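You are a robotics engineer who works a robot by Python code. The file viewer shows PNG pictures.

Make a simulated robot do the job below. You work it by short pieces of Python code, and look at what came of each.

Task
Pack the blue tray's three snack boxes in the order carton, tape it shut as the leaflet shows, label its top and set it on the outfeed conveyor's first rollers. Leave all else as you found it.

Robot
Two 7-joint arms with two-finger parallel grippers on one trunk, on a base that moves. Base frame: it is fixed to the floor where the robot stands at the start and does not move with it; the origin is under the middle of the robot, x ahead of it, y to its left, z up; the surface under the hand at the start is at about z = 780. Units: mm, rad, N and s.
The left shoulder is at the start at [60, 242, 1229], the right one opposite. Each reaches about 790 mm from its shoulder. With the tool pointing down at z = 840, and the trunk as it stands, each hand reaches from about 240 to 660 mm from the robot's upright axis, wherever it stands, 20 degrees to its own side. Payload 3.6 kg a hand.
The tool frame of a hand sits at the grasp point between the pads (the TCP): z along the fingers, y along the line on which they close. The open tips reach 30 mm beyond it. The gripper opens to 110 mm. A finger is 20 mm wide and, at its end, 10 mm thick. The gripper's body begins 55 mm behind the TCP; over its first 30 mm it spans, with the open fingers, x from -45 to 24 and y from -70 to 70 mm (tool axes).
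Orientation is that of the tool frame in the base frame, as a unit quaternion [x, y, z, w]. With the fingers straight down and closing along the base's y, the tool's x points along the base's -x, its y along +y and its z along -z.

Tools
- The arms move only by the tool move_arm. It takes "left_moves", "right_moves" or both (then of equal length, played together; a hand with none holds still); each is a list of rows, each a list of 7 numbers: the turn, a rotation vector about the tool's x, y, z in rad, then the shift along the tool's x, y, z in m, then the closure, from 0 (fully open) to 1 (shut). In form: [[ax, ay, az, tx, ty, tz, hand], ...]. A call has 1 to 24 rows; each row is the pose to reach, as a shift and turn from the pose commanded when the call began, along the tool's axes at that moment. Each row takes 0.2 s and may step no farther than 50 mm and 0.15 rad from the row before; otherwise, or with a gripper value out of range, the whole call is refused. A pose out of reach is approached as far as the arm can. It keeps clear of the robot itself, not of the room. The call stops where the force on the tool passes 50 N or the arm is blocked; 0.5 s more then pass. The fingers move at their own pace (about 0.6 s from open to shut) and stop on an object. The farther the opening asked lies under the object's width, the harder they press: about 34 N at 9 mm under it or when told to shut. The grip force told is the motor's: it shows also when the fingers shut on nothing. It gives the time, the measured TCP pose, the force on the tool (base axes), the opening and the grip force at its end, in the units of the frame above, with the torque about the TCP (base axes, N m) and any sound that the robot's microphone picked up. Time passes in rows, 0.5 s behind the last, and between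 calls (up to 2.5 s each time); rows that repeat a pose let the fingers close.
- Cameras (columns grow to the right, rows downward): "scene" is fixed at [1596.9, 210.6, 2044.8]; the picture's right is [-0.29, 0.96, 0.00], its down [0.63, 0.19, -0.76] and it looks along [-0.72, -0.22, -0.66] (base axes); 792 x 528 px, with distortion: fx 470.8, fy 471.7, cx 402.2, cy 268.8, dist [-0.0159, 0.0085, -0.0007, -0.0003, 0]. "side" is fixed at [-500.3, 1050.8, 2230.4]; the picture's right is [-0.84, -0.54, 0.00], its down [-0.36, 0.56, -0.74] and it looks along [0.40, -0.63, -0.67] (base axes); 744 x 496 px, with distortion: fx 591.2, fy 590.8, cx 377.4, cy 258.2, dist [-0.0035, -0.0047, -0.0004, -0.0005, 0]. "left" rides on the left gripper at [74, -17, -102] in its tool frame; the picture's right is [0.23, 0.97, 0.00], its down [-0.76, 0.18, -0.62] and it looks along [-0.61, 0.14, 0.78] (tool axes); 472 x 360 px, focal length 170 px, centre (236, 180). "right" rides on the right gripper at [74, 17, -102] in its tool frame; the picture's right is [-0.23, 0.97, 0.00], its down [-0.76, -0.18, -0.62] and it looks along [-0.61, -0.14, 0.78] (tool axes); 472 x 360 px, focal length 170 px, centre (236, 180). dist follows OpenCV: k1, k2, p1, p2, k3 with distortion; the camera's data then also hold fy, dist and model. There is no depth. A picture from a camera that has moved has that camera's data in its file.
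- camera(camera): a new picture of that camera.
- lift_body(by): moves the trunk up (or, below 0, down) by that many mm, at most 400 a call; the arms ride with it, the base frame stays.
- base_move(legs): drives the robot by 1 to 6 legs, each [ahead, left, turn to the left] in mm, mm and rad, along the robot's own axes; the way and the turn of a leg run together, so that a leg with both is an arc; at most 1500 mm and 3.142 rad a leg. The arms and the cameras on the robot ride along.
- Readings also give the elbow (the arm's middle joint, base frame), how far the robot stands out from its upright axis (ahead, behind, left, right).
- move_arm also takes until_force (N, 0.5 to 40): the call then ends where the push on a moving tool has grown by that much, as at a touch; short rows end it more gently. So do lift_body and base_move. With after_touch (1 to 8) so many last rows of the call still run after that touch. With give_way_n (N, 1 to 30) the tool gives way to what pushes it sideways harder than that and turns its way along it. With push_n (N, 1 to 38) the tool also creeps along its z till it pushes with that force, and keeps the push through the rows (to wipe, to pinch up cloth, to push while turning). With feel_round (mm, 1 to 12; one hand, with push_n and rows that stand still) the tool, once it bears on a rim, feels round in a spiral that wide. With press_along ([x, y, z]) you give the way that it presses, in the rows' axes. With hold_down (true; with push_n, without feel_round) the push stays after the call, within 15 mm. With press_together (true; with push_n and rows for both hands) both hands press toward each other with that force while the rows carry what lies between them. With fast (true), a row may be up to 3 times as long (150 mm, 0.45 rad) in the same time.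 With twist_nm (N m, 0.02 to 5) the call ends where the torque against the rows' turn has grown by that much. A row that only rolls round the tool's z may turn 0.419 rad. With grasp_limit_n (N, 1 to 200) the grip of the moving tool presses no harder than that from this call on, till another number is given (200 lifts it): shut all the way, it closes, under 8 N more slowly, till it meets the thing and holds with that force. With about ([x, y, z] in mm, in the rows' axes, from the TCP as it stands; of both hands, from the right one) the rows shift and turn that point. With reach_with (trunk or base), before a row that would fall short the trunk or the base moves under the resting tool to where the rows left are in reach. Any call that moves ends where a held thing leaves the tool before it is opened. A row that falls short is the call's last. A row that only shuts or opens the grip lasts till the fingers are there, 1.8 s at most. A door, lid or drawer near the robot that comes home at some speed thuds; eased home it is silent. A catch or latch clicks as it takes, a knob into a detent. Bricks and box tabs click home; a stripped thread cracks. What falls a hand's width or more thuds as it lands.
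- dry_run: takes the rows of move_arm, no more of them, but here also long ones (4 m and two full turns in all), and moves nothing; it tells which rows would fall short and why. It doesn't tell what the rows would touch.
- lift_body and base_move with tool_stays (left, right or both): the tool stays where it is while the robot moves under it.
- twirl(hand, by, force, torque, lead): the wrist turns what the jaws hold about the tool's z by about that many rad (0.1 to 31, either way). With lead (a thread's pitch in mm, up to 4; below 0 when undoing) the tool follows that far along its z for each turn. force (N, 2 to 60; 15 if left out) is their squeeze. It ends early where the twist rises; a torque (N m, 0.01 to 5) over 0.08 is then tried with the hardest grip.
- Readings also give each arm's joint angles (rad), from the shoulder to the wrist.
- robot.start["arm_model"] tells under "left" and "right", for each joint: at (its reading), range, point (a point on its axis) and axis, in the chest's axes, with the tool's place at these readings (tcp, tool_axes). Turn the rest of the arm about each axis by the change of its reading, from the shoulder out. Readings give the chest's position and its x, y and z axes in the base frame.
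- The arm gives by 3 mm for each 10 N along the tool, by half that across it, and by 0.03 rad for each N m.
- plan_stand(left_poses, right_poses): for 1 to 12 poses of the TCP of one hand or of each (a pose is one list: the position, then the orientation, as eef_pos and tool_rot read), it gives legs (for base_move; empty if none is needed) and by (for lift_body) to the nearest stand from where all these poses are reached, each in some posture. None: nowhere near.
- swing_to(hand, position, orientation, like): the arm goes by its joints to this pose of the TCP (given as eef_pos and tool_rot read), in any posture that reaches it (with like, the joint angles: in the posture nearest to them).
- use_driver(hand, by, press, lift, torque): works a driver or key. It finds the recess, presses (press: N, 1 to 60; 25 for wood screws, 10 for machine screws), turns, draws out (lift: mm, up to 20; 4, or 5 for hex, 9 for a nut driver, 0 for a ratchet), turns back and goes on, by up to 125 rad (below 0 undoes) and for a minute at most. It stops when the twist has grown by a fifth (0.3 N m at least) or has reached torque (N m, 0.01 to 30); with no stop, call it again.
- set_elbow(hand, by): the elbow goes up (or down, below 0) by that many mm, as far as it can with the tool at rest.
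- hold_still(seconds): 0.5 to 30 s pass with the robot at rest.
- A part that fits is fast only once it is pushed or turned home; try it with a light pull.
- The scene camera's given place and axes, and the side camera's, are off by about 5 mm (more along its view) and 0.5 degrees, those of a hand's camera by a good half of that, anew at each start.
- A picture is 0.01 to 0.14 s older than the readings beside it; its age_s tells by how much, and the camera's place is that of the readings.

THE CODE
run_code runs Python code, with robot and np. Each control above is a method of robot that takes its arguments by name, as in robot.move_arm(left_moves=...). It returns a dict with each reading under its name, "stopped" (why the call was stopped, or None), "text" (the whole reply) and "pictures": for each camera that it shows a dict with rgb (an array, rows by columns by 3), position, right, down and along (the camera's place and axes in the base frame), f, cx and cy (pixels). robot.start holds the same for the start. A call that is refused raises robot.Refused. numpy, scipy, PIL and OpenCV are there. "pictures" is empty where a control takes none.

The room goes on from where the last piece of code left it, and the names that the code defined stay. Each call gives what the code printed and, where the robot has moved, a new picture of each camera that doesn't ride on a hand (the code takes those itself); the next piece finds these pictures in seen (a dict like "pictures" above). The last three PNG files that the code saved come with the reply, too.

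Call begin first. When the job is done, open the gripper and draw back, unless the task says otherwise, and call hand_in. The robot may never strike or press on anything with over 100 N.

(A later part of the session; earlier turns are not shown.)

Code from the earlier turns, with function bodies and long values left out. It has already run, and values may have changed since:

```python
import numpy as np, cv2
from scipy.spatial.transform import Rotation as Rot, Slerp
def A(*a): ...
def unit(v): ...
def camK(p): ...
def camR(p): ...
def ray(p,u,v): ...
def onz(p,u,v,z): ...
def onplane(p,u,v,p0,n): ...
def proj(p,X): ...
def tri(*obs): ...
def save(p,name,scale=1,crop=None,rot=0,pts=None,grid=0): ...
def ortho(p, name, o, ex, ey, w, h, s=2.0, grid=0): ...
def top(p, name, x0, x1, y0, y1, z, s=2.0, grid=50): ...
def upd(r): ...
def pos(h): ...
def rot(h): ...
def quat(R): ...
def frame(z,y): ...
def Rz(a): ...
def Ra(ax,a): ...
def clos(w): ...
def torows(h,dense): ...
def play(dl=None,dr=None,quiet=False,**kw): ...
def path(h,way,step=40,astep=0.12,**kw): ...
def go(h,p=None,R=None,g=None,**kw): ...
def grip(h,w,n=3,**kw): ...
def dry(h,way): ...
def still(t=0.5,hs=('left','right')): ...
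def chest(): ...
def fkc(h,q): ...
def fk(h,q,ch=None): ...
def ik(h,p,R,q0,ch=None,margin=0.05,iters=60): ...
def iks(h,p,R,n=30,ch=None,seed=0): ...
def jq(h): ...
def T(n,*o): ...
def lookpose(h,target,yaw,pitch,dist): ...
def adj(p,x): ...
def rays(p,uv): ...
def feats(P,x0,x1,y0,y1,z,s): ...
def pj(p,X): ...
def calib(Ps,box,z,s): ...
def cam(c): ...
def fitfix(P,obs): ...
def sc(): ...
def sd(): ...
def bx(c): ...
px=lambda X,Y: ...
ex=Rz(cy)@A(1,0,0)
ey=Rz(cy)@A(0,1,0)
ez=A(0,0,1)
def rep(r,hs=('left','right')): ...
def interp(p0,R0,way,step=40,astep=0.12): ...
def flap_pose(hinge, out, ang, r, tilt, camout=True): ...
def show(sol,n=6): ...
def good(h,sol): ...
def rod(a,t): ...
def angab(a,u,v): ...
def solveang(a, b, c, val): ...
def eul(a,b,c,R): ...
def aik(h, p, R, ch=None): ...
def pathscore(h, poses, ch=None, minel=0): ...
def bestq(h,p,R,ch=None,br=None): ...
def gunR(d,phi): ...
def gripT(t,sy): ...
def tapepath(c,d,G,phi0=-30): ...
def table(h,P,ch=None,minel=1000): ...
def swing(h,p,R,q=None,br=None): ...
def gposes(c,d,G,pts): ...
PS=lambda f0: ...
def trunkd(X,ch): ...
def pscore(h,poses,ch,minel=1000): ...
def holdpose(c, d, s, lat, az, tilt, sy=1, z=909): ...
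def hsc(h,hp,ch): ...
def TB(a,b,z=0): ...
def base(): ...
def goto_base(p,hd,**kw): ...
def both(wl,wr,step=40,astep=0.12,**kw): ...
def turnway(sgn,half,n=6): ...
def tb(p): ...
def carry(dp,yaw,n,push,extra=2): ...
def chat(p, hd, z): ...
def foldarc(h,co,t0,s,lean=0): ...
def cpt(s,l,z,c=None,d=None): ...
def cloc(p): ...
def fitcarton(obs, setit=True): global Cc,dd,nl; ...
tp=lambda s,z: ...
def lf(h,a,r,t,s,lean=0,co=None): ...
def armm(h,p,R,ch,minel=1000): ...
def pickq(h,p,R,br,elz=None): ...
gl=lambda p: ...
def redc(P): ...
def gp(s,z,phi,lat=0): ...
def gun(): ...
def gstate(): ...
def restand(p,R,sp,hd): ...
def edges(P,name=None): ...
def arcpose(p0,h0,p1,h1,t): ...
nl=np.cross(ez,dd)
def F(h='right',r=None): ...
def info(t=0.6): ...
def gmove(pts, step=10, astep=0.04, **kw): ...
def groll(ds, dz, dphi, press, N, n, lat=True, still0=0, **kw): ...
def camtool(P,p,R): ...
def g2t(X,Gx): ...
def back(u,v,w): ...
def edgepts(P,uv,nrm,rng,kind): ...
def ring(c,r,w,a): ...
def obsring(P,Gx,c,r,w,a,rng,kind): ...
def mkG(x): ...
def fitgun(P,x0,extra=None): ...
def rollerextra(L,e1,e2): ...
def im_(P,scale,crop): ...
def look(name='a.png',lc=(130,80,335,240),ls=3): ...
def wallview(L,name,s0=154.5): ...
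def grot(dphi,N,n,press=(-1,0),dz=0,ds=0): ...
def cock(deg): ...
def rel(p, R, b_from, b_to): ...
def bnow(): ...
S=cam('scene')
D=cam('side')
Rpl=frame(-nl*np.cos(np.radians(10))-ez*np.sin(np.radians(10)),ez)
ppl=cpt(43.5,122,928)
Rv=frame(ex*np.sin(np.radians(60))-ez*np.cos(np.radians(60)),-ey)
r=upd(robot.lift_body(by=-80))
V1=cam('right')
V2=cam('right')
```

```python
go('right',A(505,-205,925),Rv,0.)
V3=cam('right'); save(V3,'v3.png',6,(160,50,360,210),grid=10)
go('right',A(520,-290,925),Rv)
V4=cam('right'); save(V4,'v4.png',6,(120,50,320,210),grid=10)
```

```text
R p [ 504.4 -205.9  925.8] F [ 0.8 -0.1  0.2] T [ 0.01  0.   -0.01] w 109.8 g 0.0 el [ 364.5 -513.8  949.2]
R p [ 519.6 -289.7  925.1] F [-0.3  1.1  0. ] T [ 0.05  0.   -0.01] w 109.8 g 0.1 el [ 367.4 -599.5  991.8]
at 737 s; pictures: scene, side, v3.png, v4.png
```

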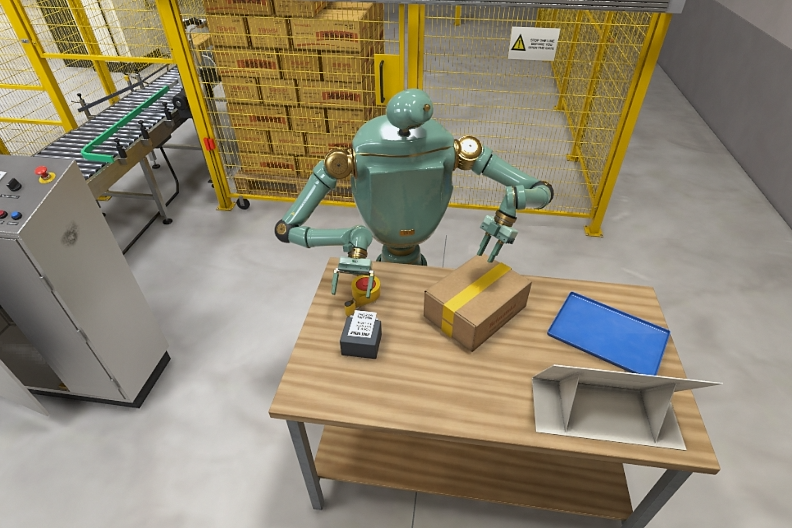

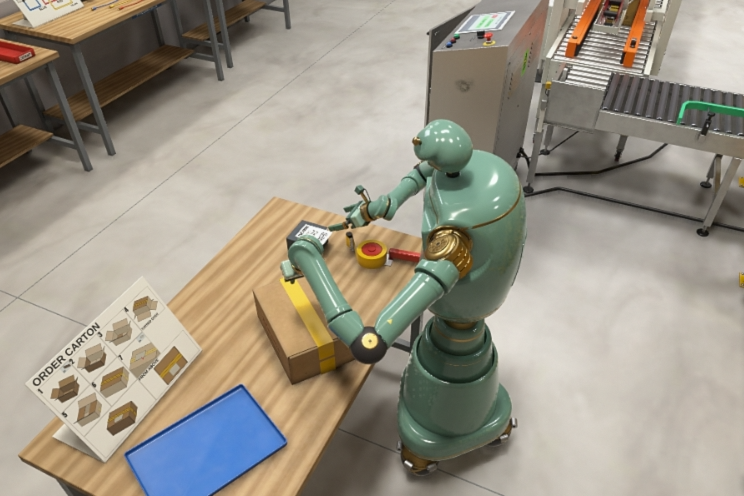

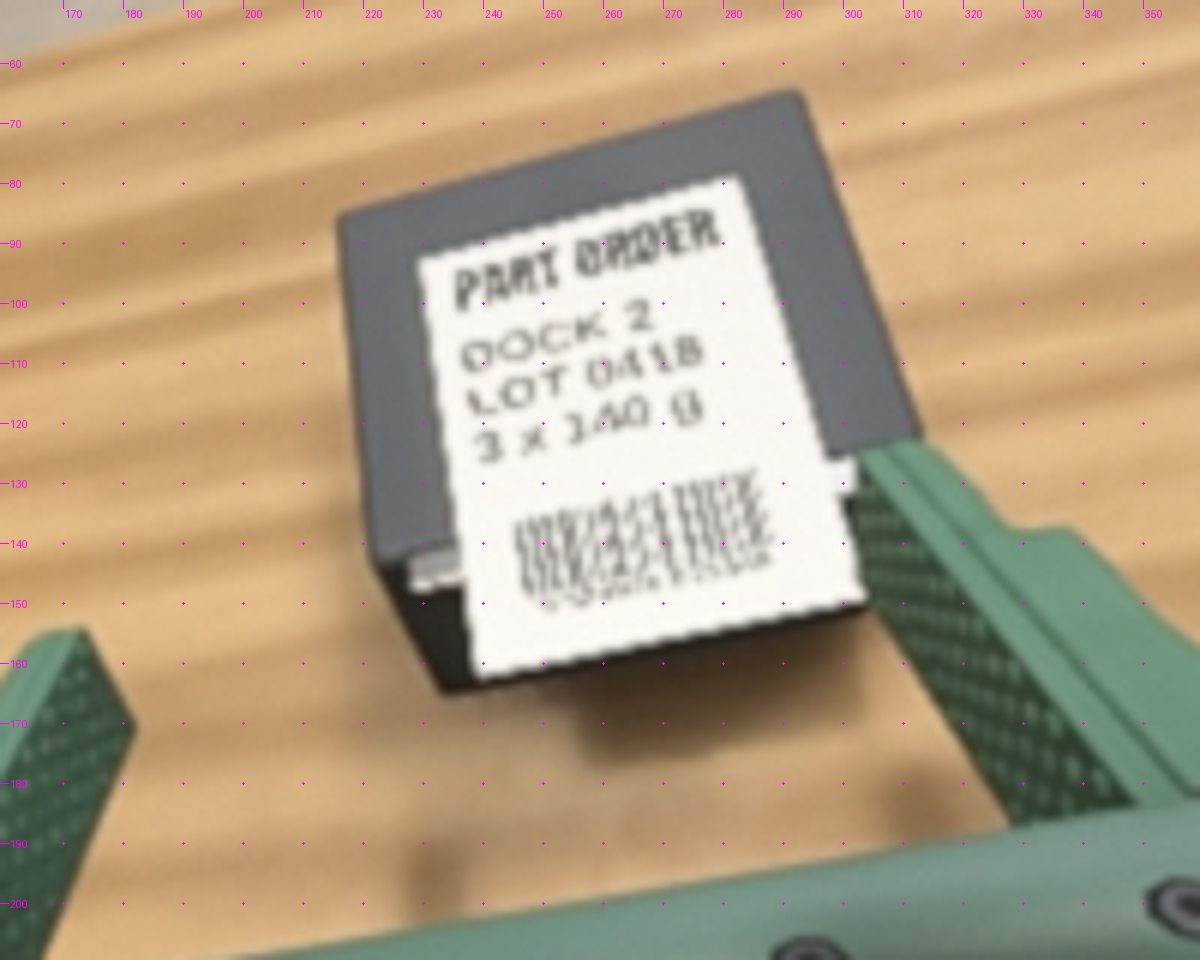

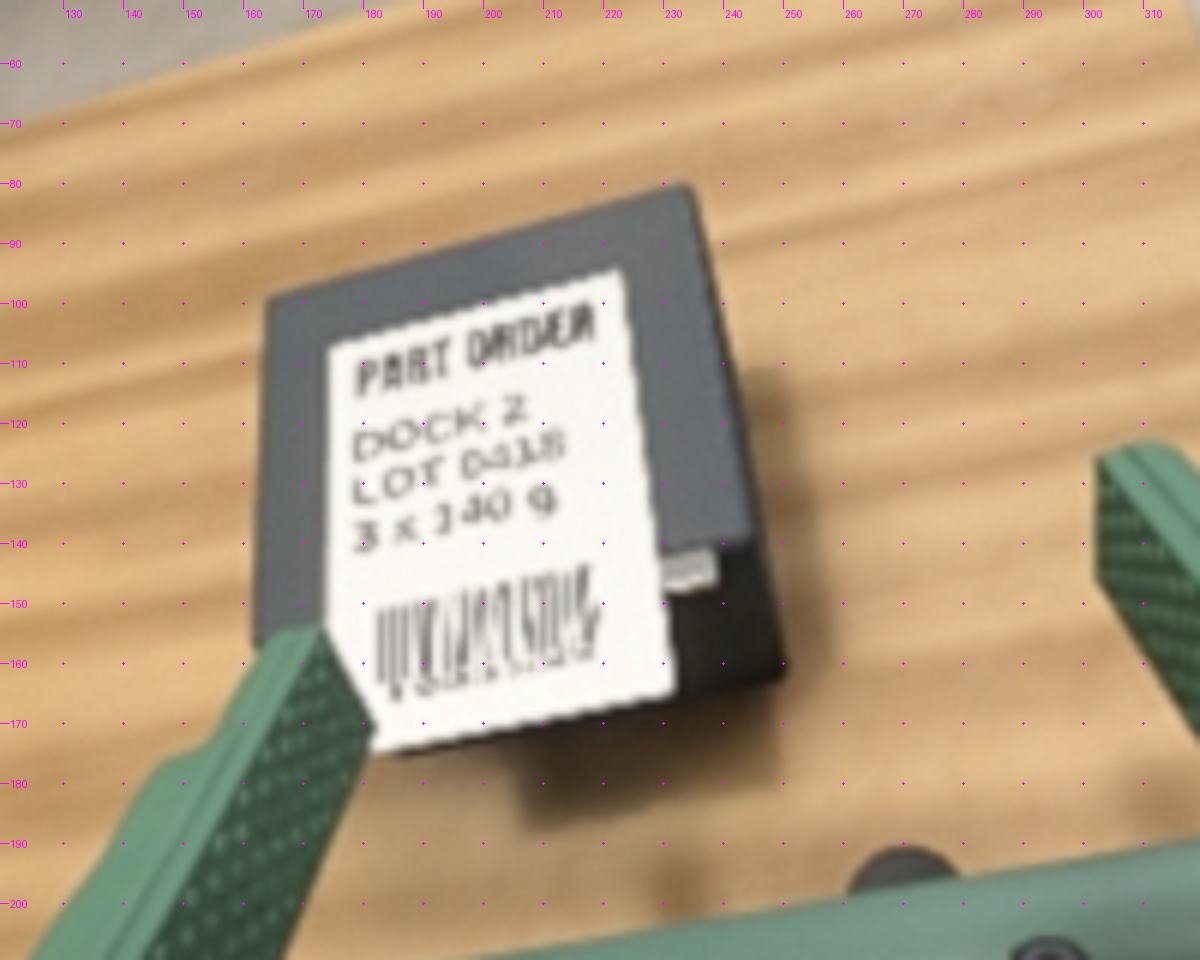

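```python
FL=tri((V3,229.0,92.5),(V4,174.2,107.3),(V1,169.2,157.2),(V2,230.2,165.5)); print('FL',FL)
FR=tri((V3,282.5,78.7),(V4,223,94.2),(V1,221.8,146.2),(V2,295.2,152.5)); print('FR',FR)
NR=tri((V3,304.2,149.3),(V4,232.3,165)); print('NR',NR)
print('bar',tri((V3,302.3,131.2),(V4,239.2,147)))
print('prn',tri((V3,313.7,122.3),(V4,245.2,139.8)))
for z in (852,854,856):
    print(z,'NL',onz(V3,238.8,162.8,z),'NR',onz(V3,304.2,149.3,z),onz(V4,232.3,165,z),'FL',onz(V3,229,92.5,z),'FR',onz(V3,282.5,78.7,z),'bar',onz(V4,239.2,147,z))
```

```text
FL (array([ 659.806, -175.867,  856.436]), [0.2, 0.4, 0.3, 0.2])
FR (array([ 671.51 , -252.962,  855.904]), [0.6, 0.7, 1.0, 0.4])
NR (array([ 558.102, -270.32 ,  853.658]), [0.1, 0.1])
bar (array([ 595.085, -274.559,  834.956]), [0.8, 0.8])
prn (array([ 595.237, -285.559,  851.211]), [0.8, 0.8])
852 NL [ 546.658 -192.584  852.   ] NR [ 558.93  -270.669  852.   ] [ 558.981 -269.895  852.   ] FL [ 664.946 -174.262  852.   ] FR [ 675.842 -252.822  852.   ] bar [ 583.869 -278.158  852.   ]
854 NL [ 545.67  -193.002  854.   ] NR [ 557.811 -270.256  854.   ] [ 558.037 -270.377  854.   ] FL [ 662.699 -174.874  854.   ] FR [ 673.479 -252.599  854.   ] bar [ 582.662 -278.553  854.   ]
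856 NL [ 544.681 -193.419  856.   ] NR [ 556.692 -269.843  856.   ] [ 557.094 -270.86   856.   ] FL [ 660.453 -175.487  856.   ] FR [ 671.117 -252.376  856.   ] bar [ 581.454 -278.947  856.   ]
at 737 s; pictures: none, as the robot has not moved
```

```python
lx=Rz(8.8)@A(1,0,0); ly=np.cross(ez,lx); LNR=A(557.3,-270.3,855.3)
Rp=frame(ly*np.cos(np.radians(1))-ez*np.sin(np.radians(1)),ez)
tip=LNR+9*lx+14*ly; pp=tip-30*Rp[:,2]
pre=pp-50*ly+ez*90
print(pp,pre,jq('right'))
dry('right',[(A(540,-330,980),None,None),(pre,Rp,None),(pp-50*ly,Rp,None),(pp,Rp,None)])
bestq('right',pre,Rp);
```

```text
[ 568.641 -284.73   855.824] [ 576.29  -334.142  945.824] [ 0.503  0.831 -1.011  2.358  0.36  -1.981 -1.089]
dry: every row is in reach
  br 0 m0.48 [ 1.38  1.17 -1.99  1.41 -2.39 -1.35 -0.44] el [ 427. -641. 1143.] elz (np.float64(921.0), np.float64(1173.0))
  br 1 m0.92 [ 1.1   1.19 -1.6   1.41 -0.18  1.31  2.08] el [ 411. -652. 1120.] elz (np.float64(921.0), np.float64(1173.0))
at 739 s; pictures: scene, side
```

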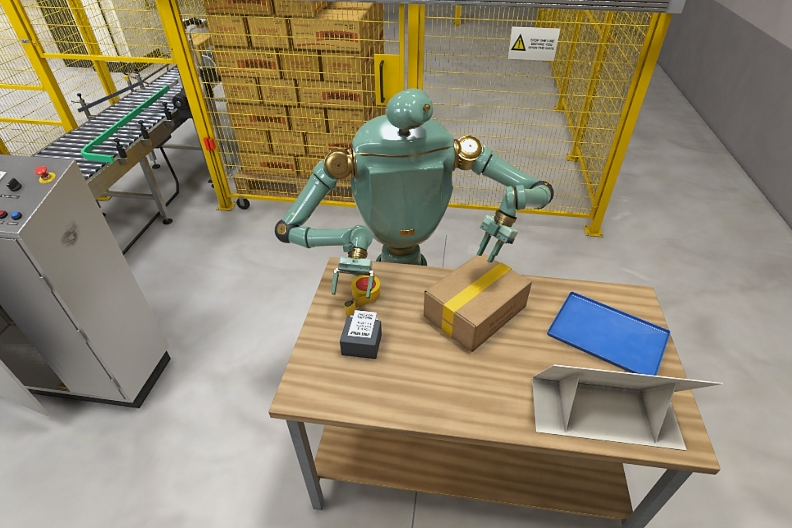

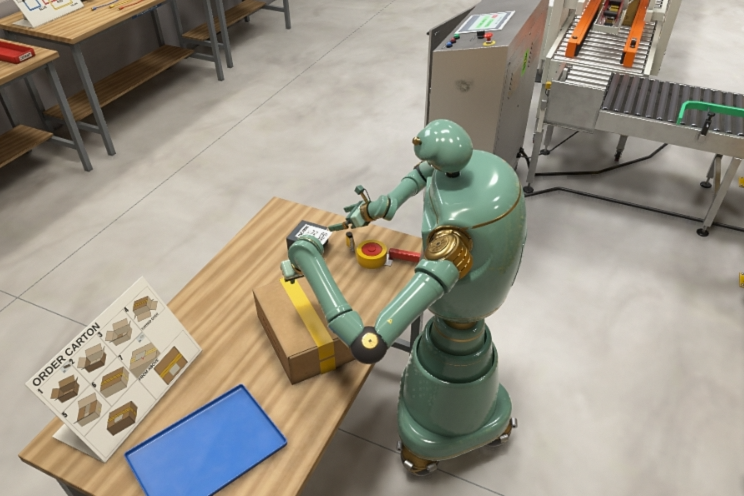

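```python
path('right',[(A(540,-330,985),None,clos(24)),(pre+ez*30,Rp,None)],step=30,astep=0.1)
print(jq('right'))
dry('right',[(pp-50*ly,Rp,None),(pp,Rp,None)])
Rr=cam('right'); save(Rr,'r.png',2.5,pts=[LNR,tip])
```

```text
R p [ 574.8 -331.5  975.4] F [-0.6 -0.4 -0.3] T [0.   0.01 0.01] w 23.5 g 0.2 el [ 397.5 -666.9 1117.7]
[ 0.96   1.246 -1.339  1.499 -2.723 -1.25  -0.213]
dry: every row is in reach
at 747 s; pictures: scene, side, r.png
```

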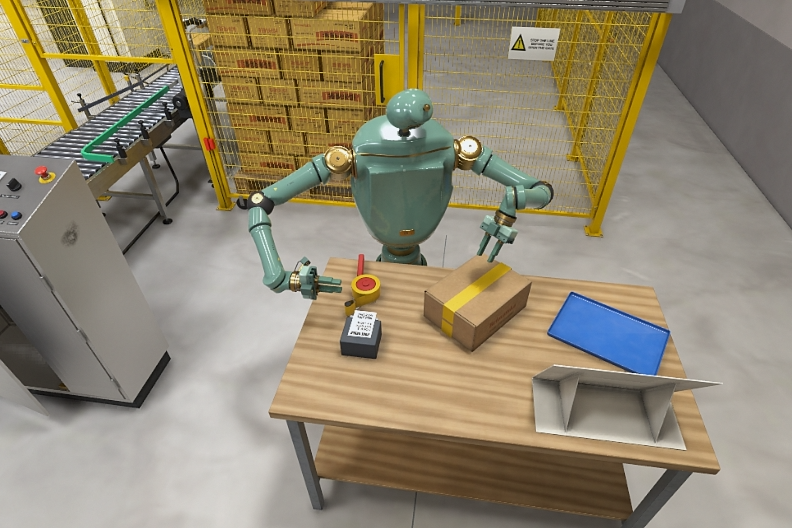

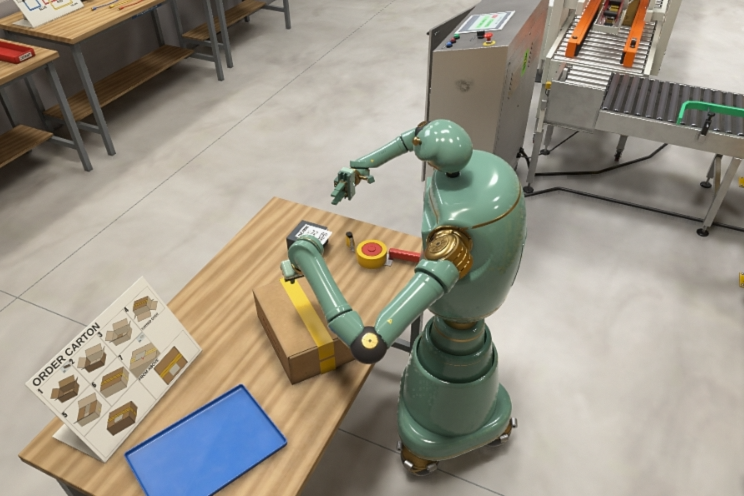

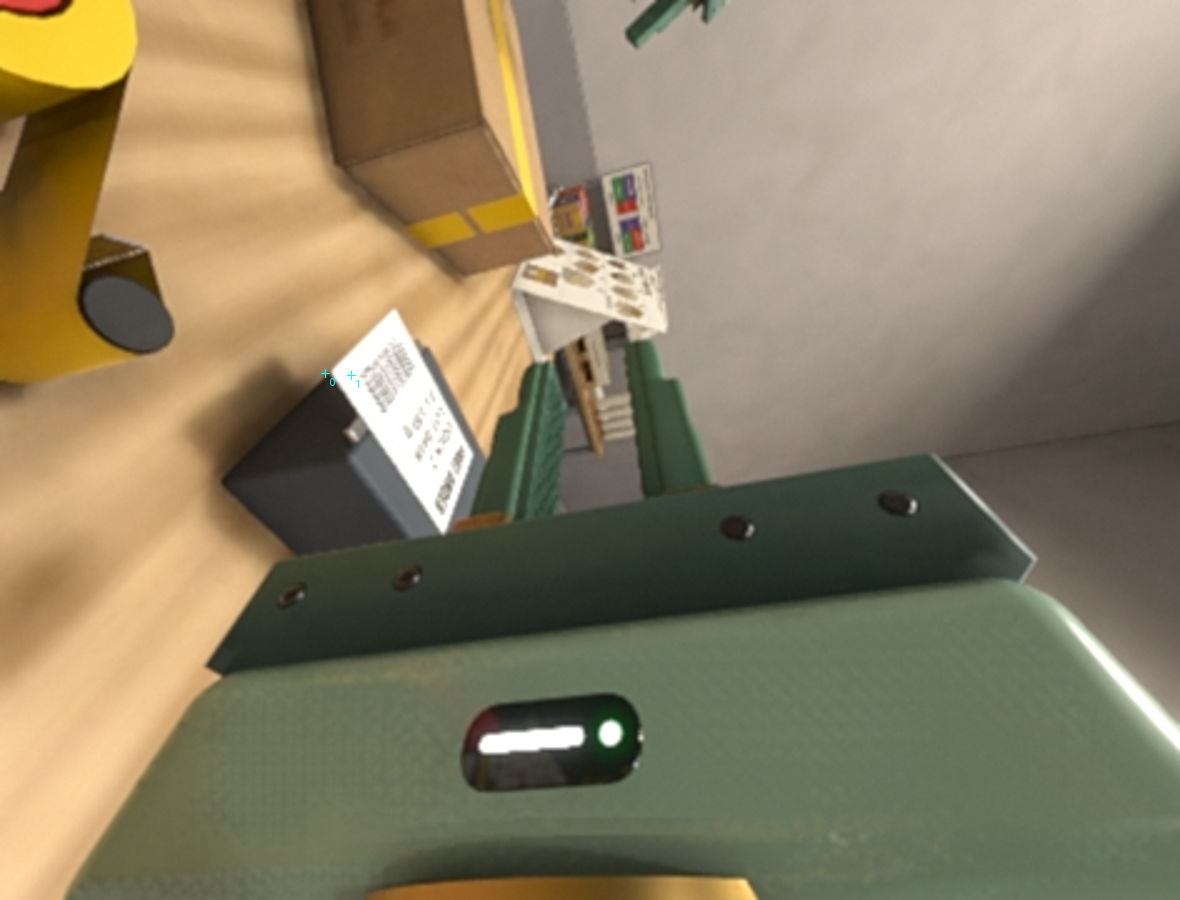

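```python
go('right',pp-40*ly+ez*25,Rp,step=20)
go('right',pp-40*ly,Rp,step=5,until_force=4)
print(jq('right'),np.degrees(Rot.from_matrix(rot('right')@Rp.T).as_rotvec()))
V5=cam('right'); save(V5,'r.png',7,(150,80,310,220),pts=[LNR,tip,LNR+78*ly,LNR+115*lx,pos('right')+30*rot('right')[:,2]],grid=10)
```

```text
R p [ 577.6 -325.3  880.9] F [ 1.  -0.6 -0.9] T [-0.03 -0.03  0.  ] w 23.5 g 0.0 el [ 406.6 -623.1 1068. ]
R p [ 573.3 -325.1  856. ] F [0.3 0.1 0.2] T [-0.03  0.01  0.04] w 23.5 g 0.0 el [ 409.6 -613.  1055.6]
[ 0.85   0.977 -1.426  1.103 -2.62  -1.442 -0.353] [-0.286 -0.188  0.042]
at 752 s; pictures: scene, side, r.png
```

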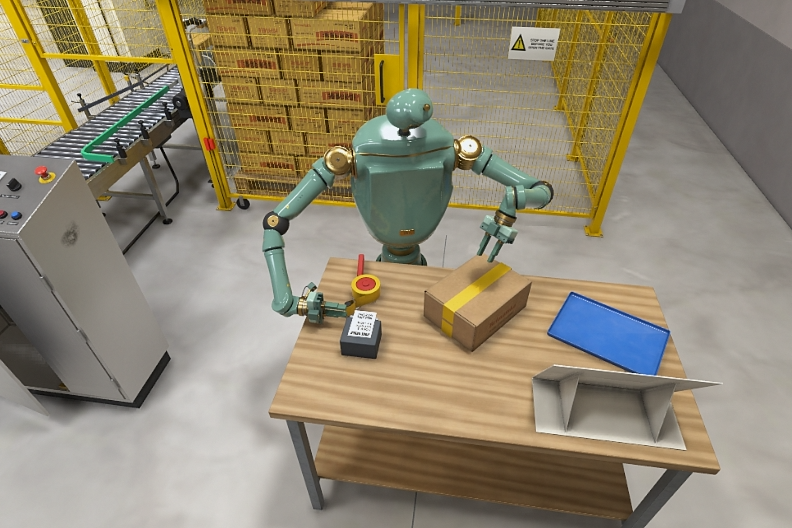

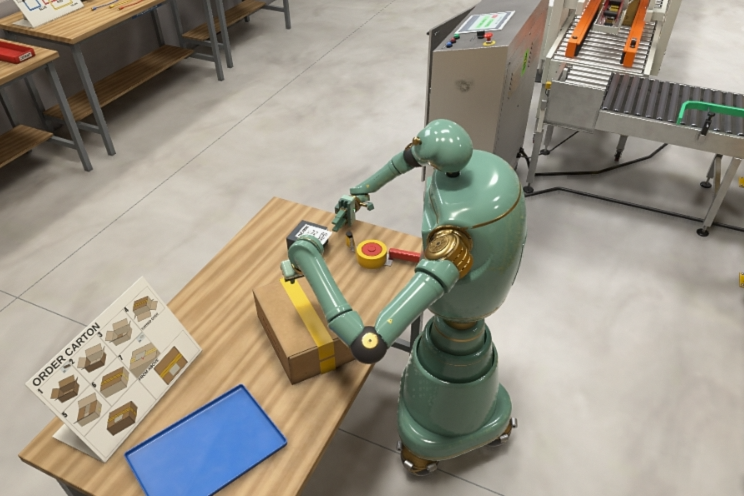

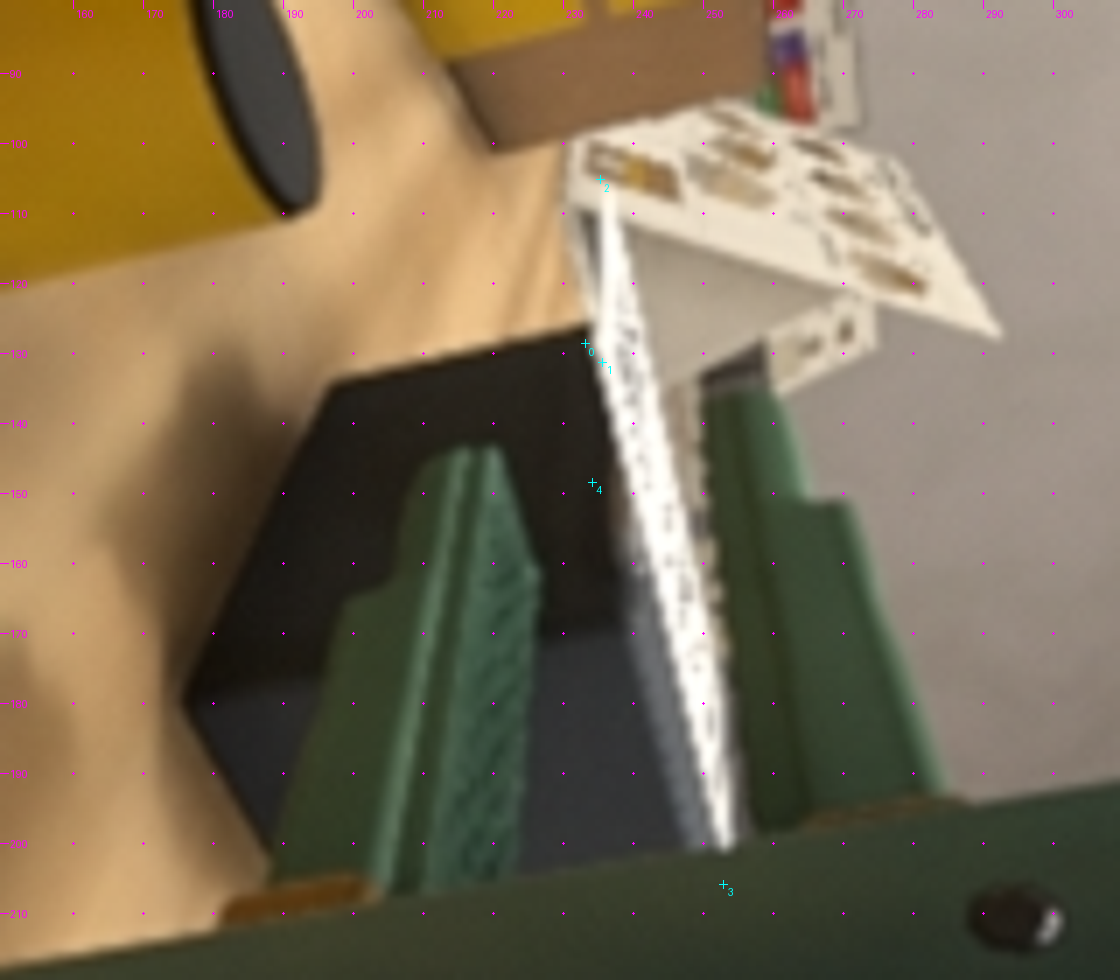

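```python
go('right',pp+A(0,0,-0.5),Rp,step=5,until_force=3)
print(pos('right')-pp)
V6=cam('right'); save(V6,'r.png',9,(180,100,300,215),pts=[LNR,tip,LNR+78*ly,pos('right')+30*rot('right')[:,2]],grid=10)
S=cam('scene'); save(S,'s.png',10,(310,280,400,365))
```

```text
R p [ 568.1 -284.3  855.1] F [0.4 0.5 0.6] T [ 0.02  0.02 -0.01] w 23.5 g 0.0 el [ 421.6 -594.1 1053. ]
[-0.541  0.43  -0.724]
at 757 s; pictures: scene, side, r.png, s.png
```

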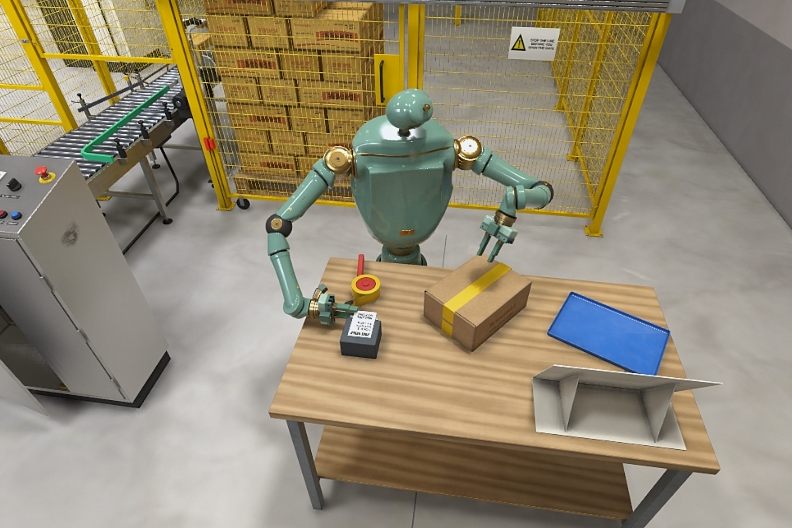

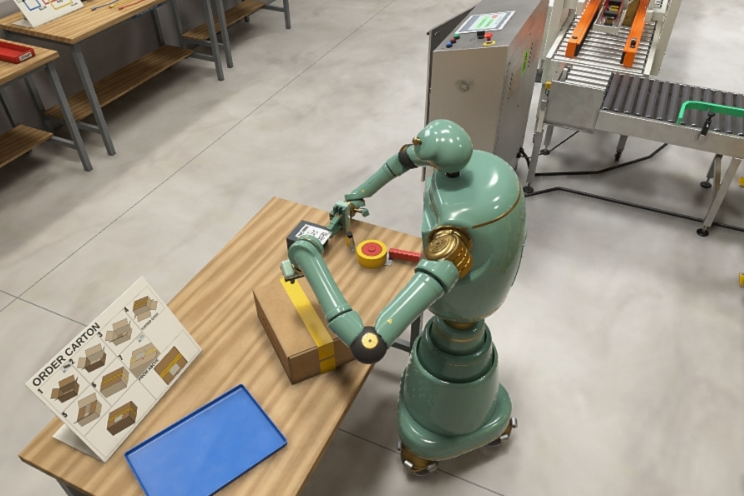

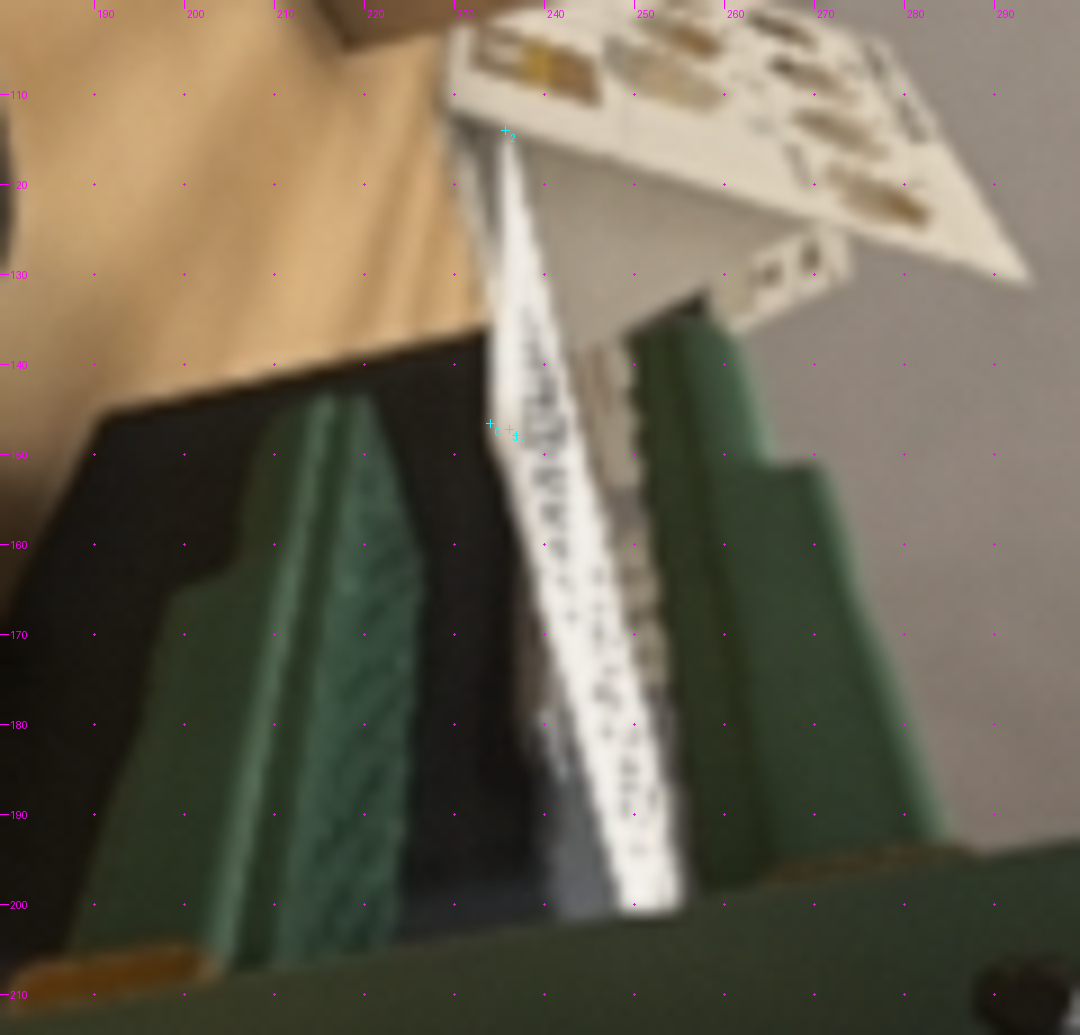

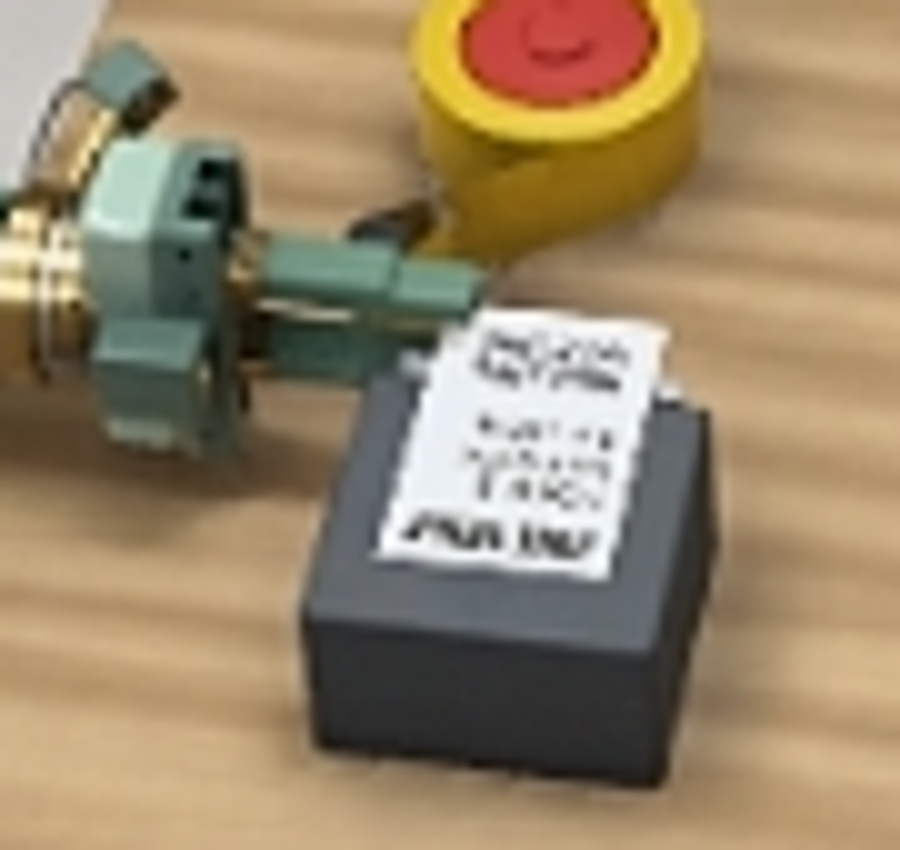

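```python
go('right',pp+1.5*ly+A(0,0,-0.3),Rp,step=5)
path('right',[(None,None,clos(w)) for w in(18,13,9,6,3,0,0,0)])
still(0.6,'right')
V7=cam('right'); save(V7,'r.png',9,(180,100,300,215),grid=10)
S=cam('scene'); save(S,'s.png',10,(310,280,400,365))
LG=(pos('right').copy(),rot('right').copy())
```

```text
R p [ 570.2 -284.4  855.4] F [0.3 0.3 0. ] T [0.01 0.   0.04] w 23.5 g 0.1 el [ 421.6 -594.1 1053. ]
R p [ 569.8 -284.   855. ] F [ 0.2 -0.3  0. ] T [ 0.   -0.02  0.  ] w 0.0 g 32.0 el [ 420.5 -595.  1052.4]
R p [ 569.7 -284.   854.9] F [ 0.2 -0.6  0.4] T [ 0.07  0.01 -0.03] w 0.0 g 31.7 el [ 420.5 -595.  1052.4]
at 763 s; pictures: scene, side, r.png, s.png
```

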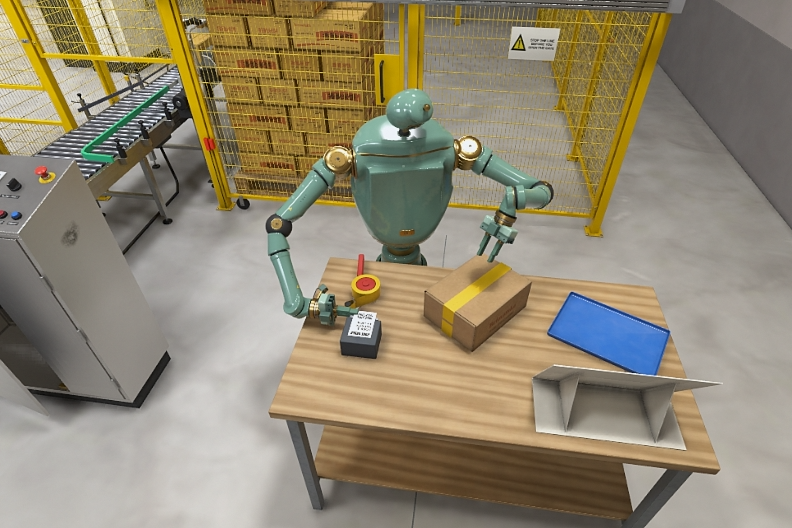

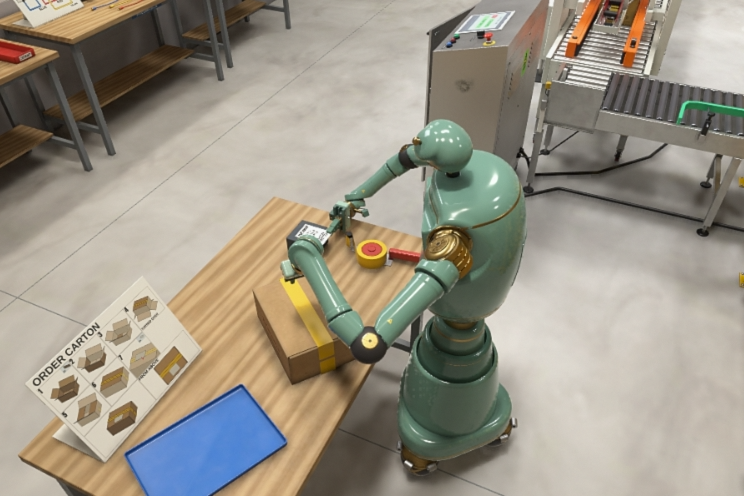

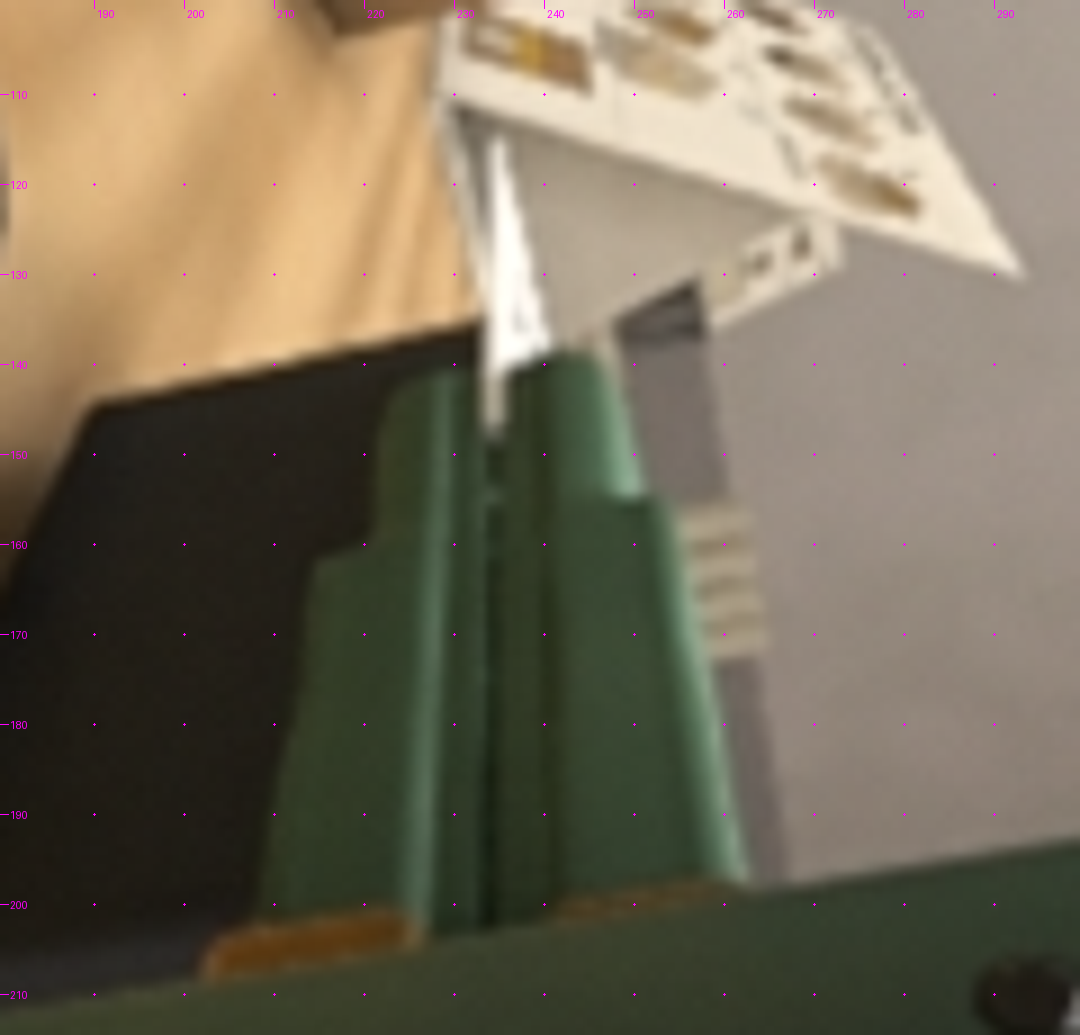

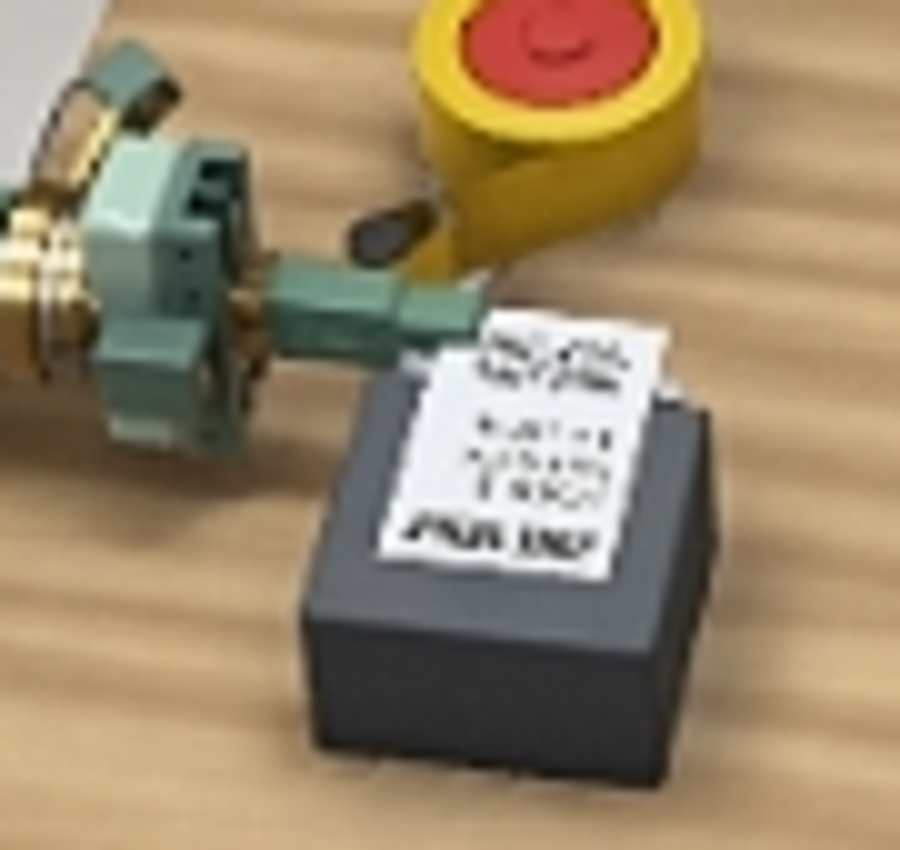

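```python
p=pos('right')
go('right',p-4*lx+2*ez,None,step=1,until_force=8)
still(0.5,'right')
go('right',p-12*lx+10*ez,None,step=2,until_force=8)
still(0.5,'right')
S=cam('scene'); save(S,'s.png',10,(310,280,400,365))
V7=cam('right'); save(V7,'r.png',6,(150,80,320,215),grid=10)
```

```text
R p [ 566.1 -283.4  858.3] F [ 0.5 -0.4 -0.2] T [0.   0.02 0.03] w 0.0 g 31.8 el [ 421.6 -602.  1056.1]
R p [ 566.2 -283.5  858.3] F [0.3 0.1 0. ] T [-0.01 -0.01  0.  ] w 0.0 g 32.4 el [ 421.6 -602.  1056.1]
R p [ 556.  -286.1  865. ] F [0.  0.3 0.3] T [-0.01 -0.01 -0.04] w 0.0 g 32.0 el [ 415.6 -607.1 1062.2]
R p [ 556.  -286.3  864.9] F [-1.3  0.3 -1.3] T [ 0.   -0.02  0.  ] w 0.0 g 31.2 el [ 415.6 -607.1 1062.2]
at 769 s; pictures: scene, side, s.png, r.png
```

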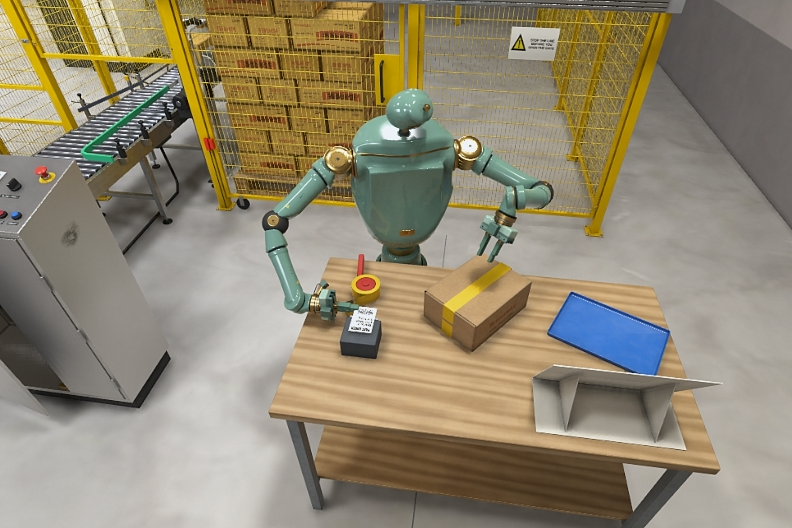

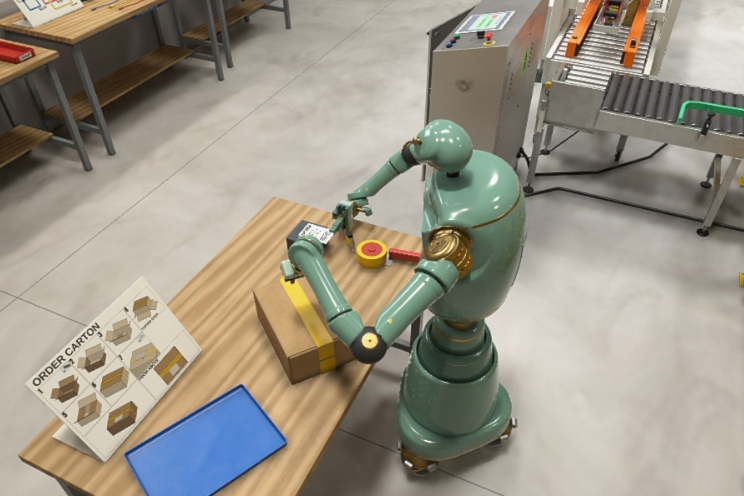

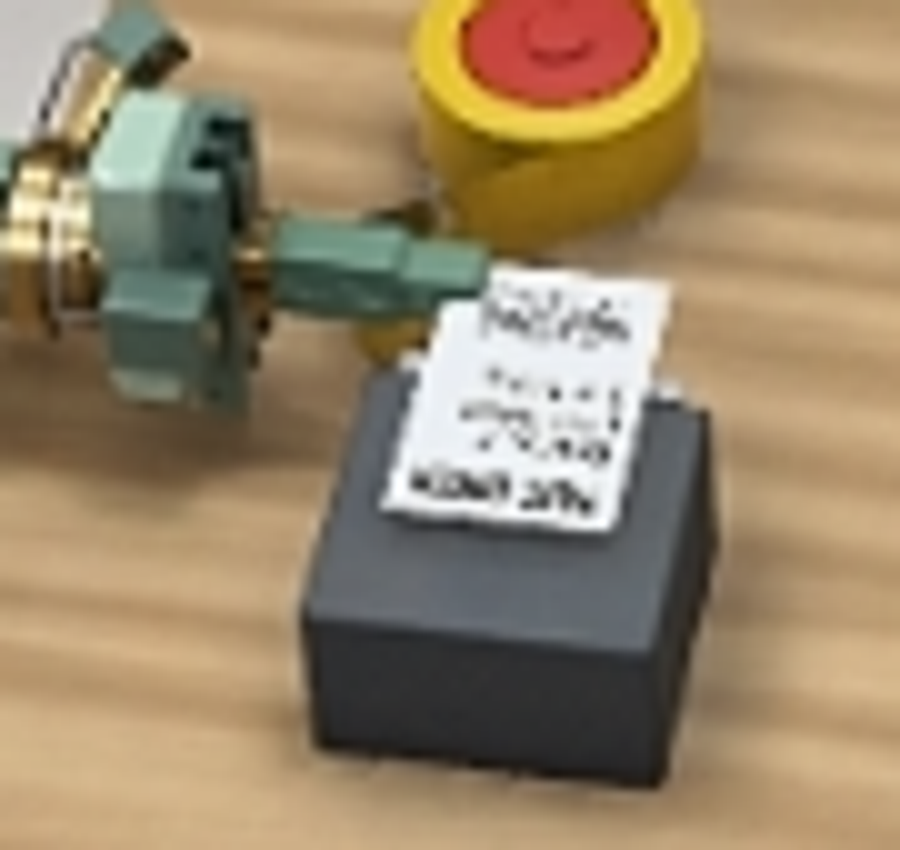

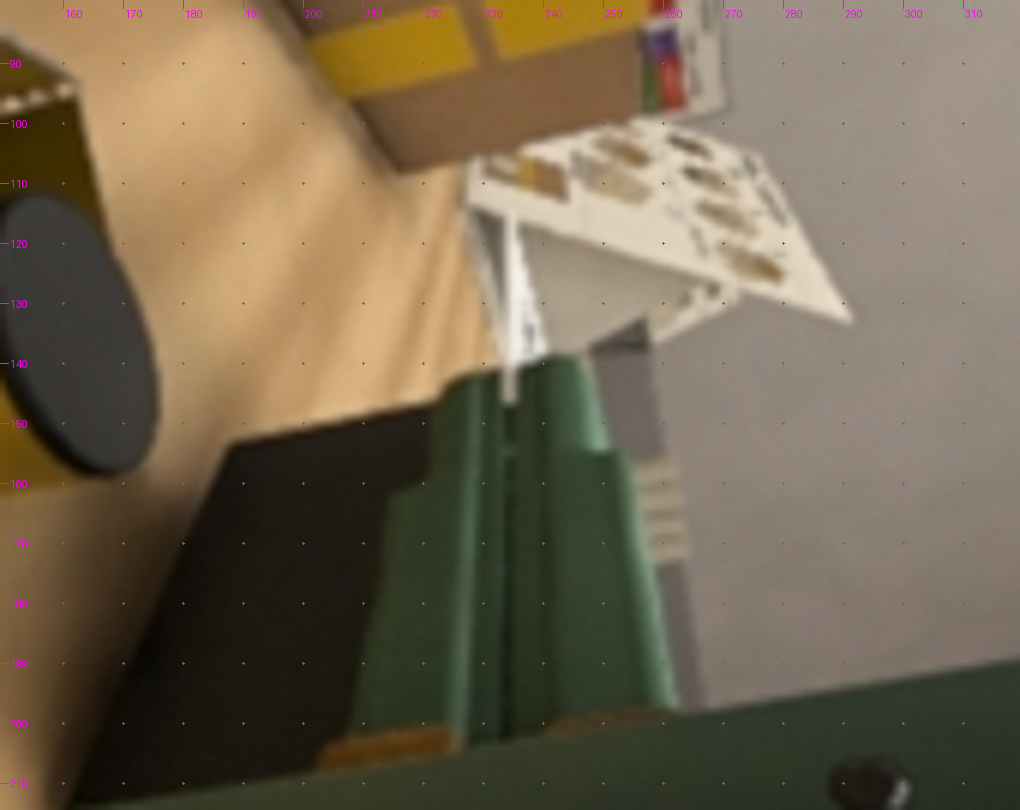

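```python
go('right',pos('right')+A(-10,0,150),None,step=20)
LC=np.array([[557.3,-270.3,855],[545.2,-193.2,855],[660,-175.7,855],[671.3,-252.7,855]])
LT=(LC-LG[0])@LG[1]; LT[:,1]=0; print(LT)
def lab(): return pos('right')+LT@rot('right').T
def presspose(s,lat,z,yaw,tilt=0,az=0):
    zt=-ez*np.cos(np.radians(tilt))-(Rz(az)@A(1,0,0))*np.sin(np.radians(tilt)); R=frame(zt,Rz(yaw)@A(0,1,0)); return cpt(s,lat,z)-30*zt,R
print(jq('left'),rot('left'))
for a,b,hd_,z in((-520,-40,0,1330),(-520,-100,5,1330),(-480,-100,0,1350),(-550,0,0,1300),(-500,-150,5,1350)):
    ch=chat(TB(a,b),hd_,z); print(a,b,hd_,z,'R',pscore('right',[(ppl+ez*100,Rpl),(ppl,Rpl),(ppl+nl*50,Rpl)],ch,900).round(2),end=' L ')
    for yaw in(-120,-75,-30,15,60,150):
        print(yaw,pscore('left',[presspose(s,l,zz,yaw,10,130) for s,l,zz in((0,40,1000),(0,40,910),(-45,40,910),(-45,95,910),(45,95,910),(45,40,910))],ch,1000).round(1),end=' ')
    print()
```

```text
R p [ 548.  -284.4 1015.4] F [0.5 0.5 0.1] T [ 0.   -0.02  0.  ] w 0.0 g 32.3 el [ 401.3 -674.8 1141.6]
[[  10.276    0.      15.354]
 [  11.04     0.      93.388]
 [-105.082    0.      94.024]
 [-105.069    0.      16.204]]
[ 1.117  0.941 -0.728  2.014 -2.238  1.812  2.44 ] [[-0.72   0.555  0.416]
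 [ 0.48   0.832 -0.279]
 [-0.501 -0.002 -0.865]]
-520 -40 0 1330 R [0.55 0.49] L -120 [0.4 0.4] -75 [0.4 0.3] -30 [0.4 0.1] 15 [0.4 0.4] 60 [0.4 0.4] 150 [0.4 0.4] 
-520 -100 5 1330 R [0.56 0.58] L -120 [0.5 0.5] -75 [0.5 0.4] -30 [0.5 0.2] 15 [0.5 0.5] 60 [0.5 0.5] 150 [0.5 0.5] 
-480 -100 0 1350 R [0.56 0.57] L -120 [0.7 0.5] -75 [0.7 0.2] -30 [0.7 0.2] 15 [0.7 0.5] 60 [0.4 0.5] 150 [0.7 0.5] 
-550 0 0 1300 R [0.65 0.45] L -120 [0.2 0.2] -75 [0.2 0.2] -30 [0.2 0.1] 15 [0.2 0.2] 60 [0.2 0.2] 150 [0.2 0.2] 
-500 -150 5 1350 R [0.55 0.6 ] L -120 [0.7 0.6] -75 [0.7 0.4] -30 [0.7 0.2] 15 [0.7 0.6] 60 [0.6 0.6] 150 [0.5 0.6]
at 773 s; pictures: scene, side
```

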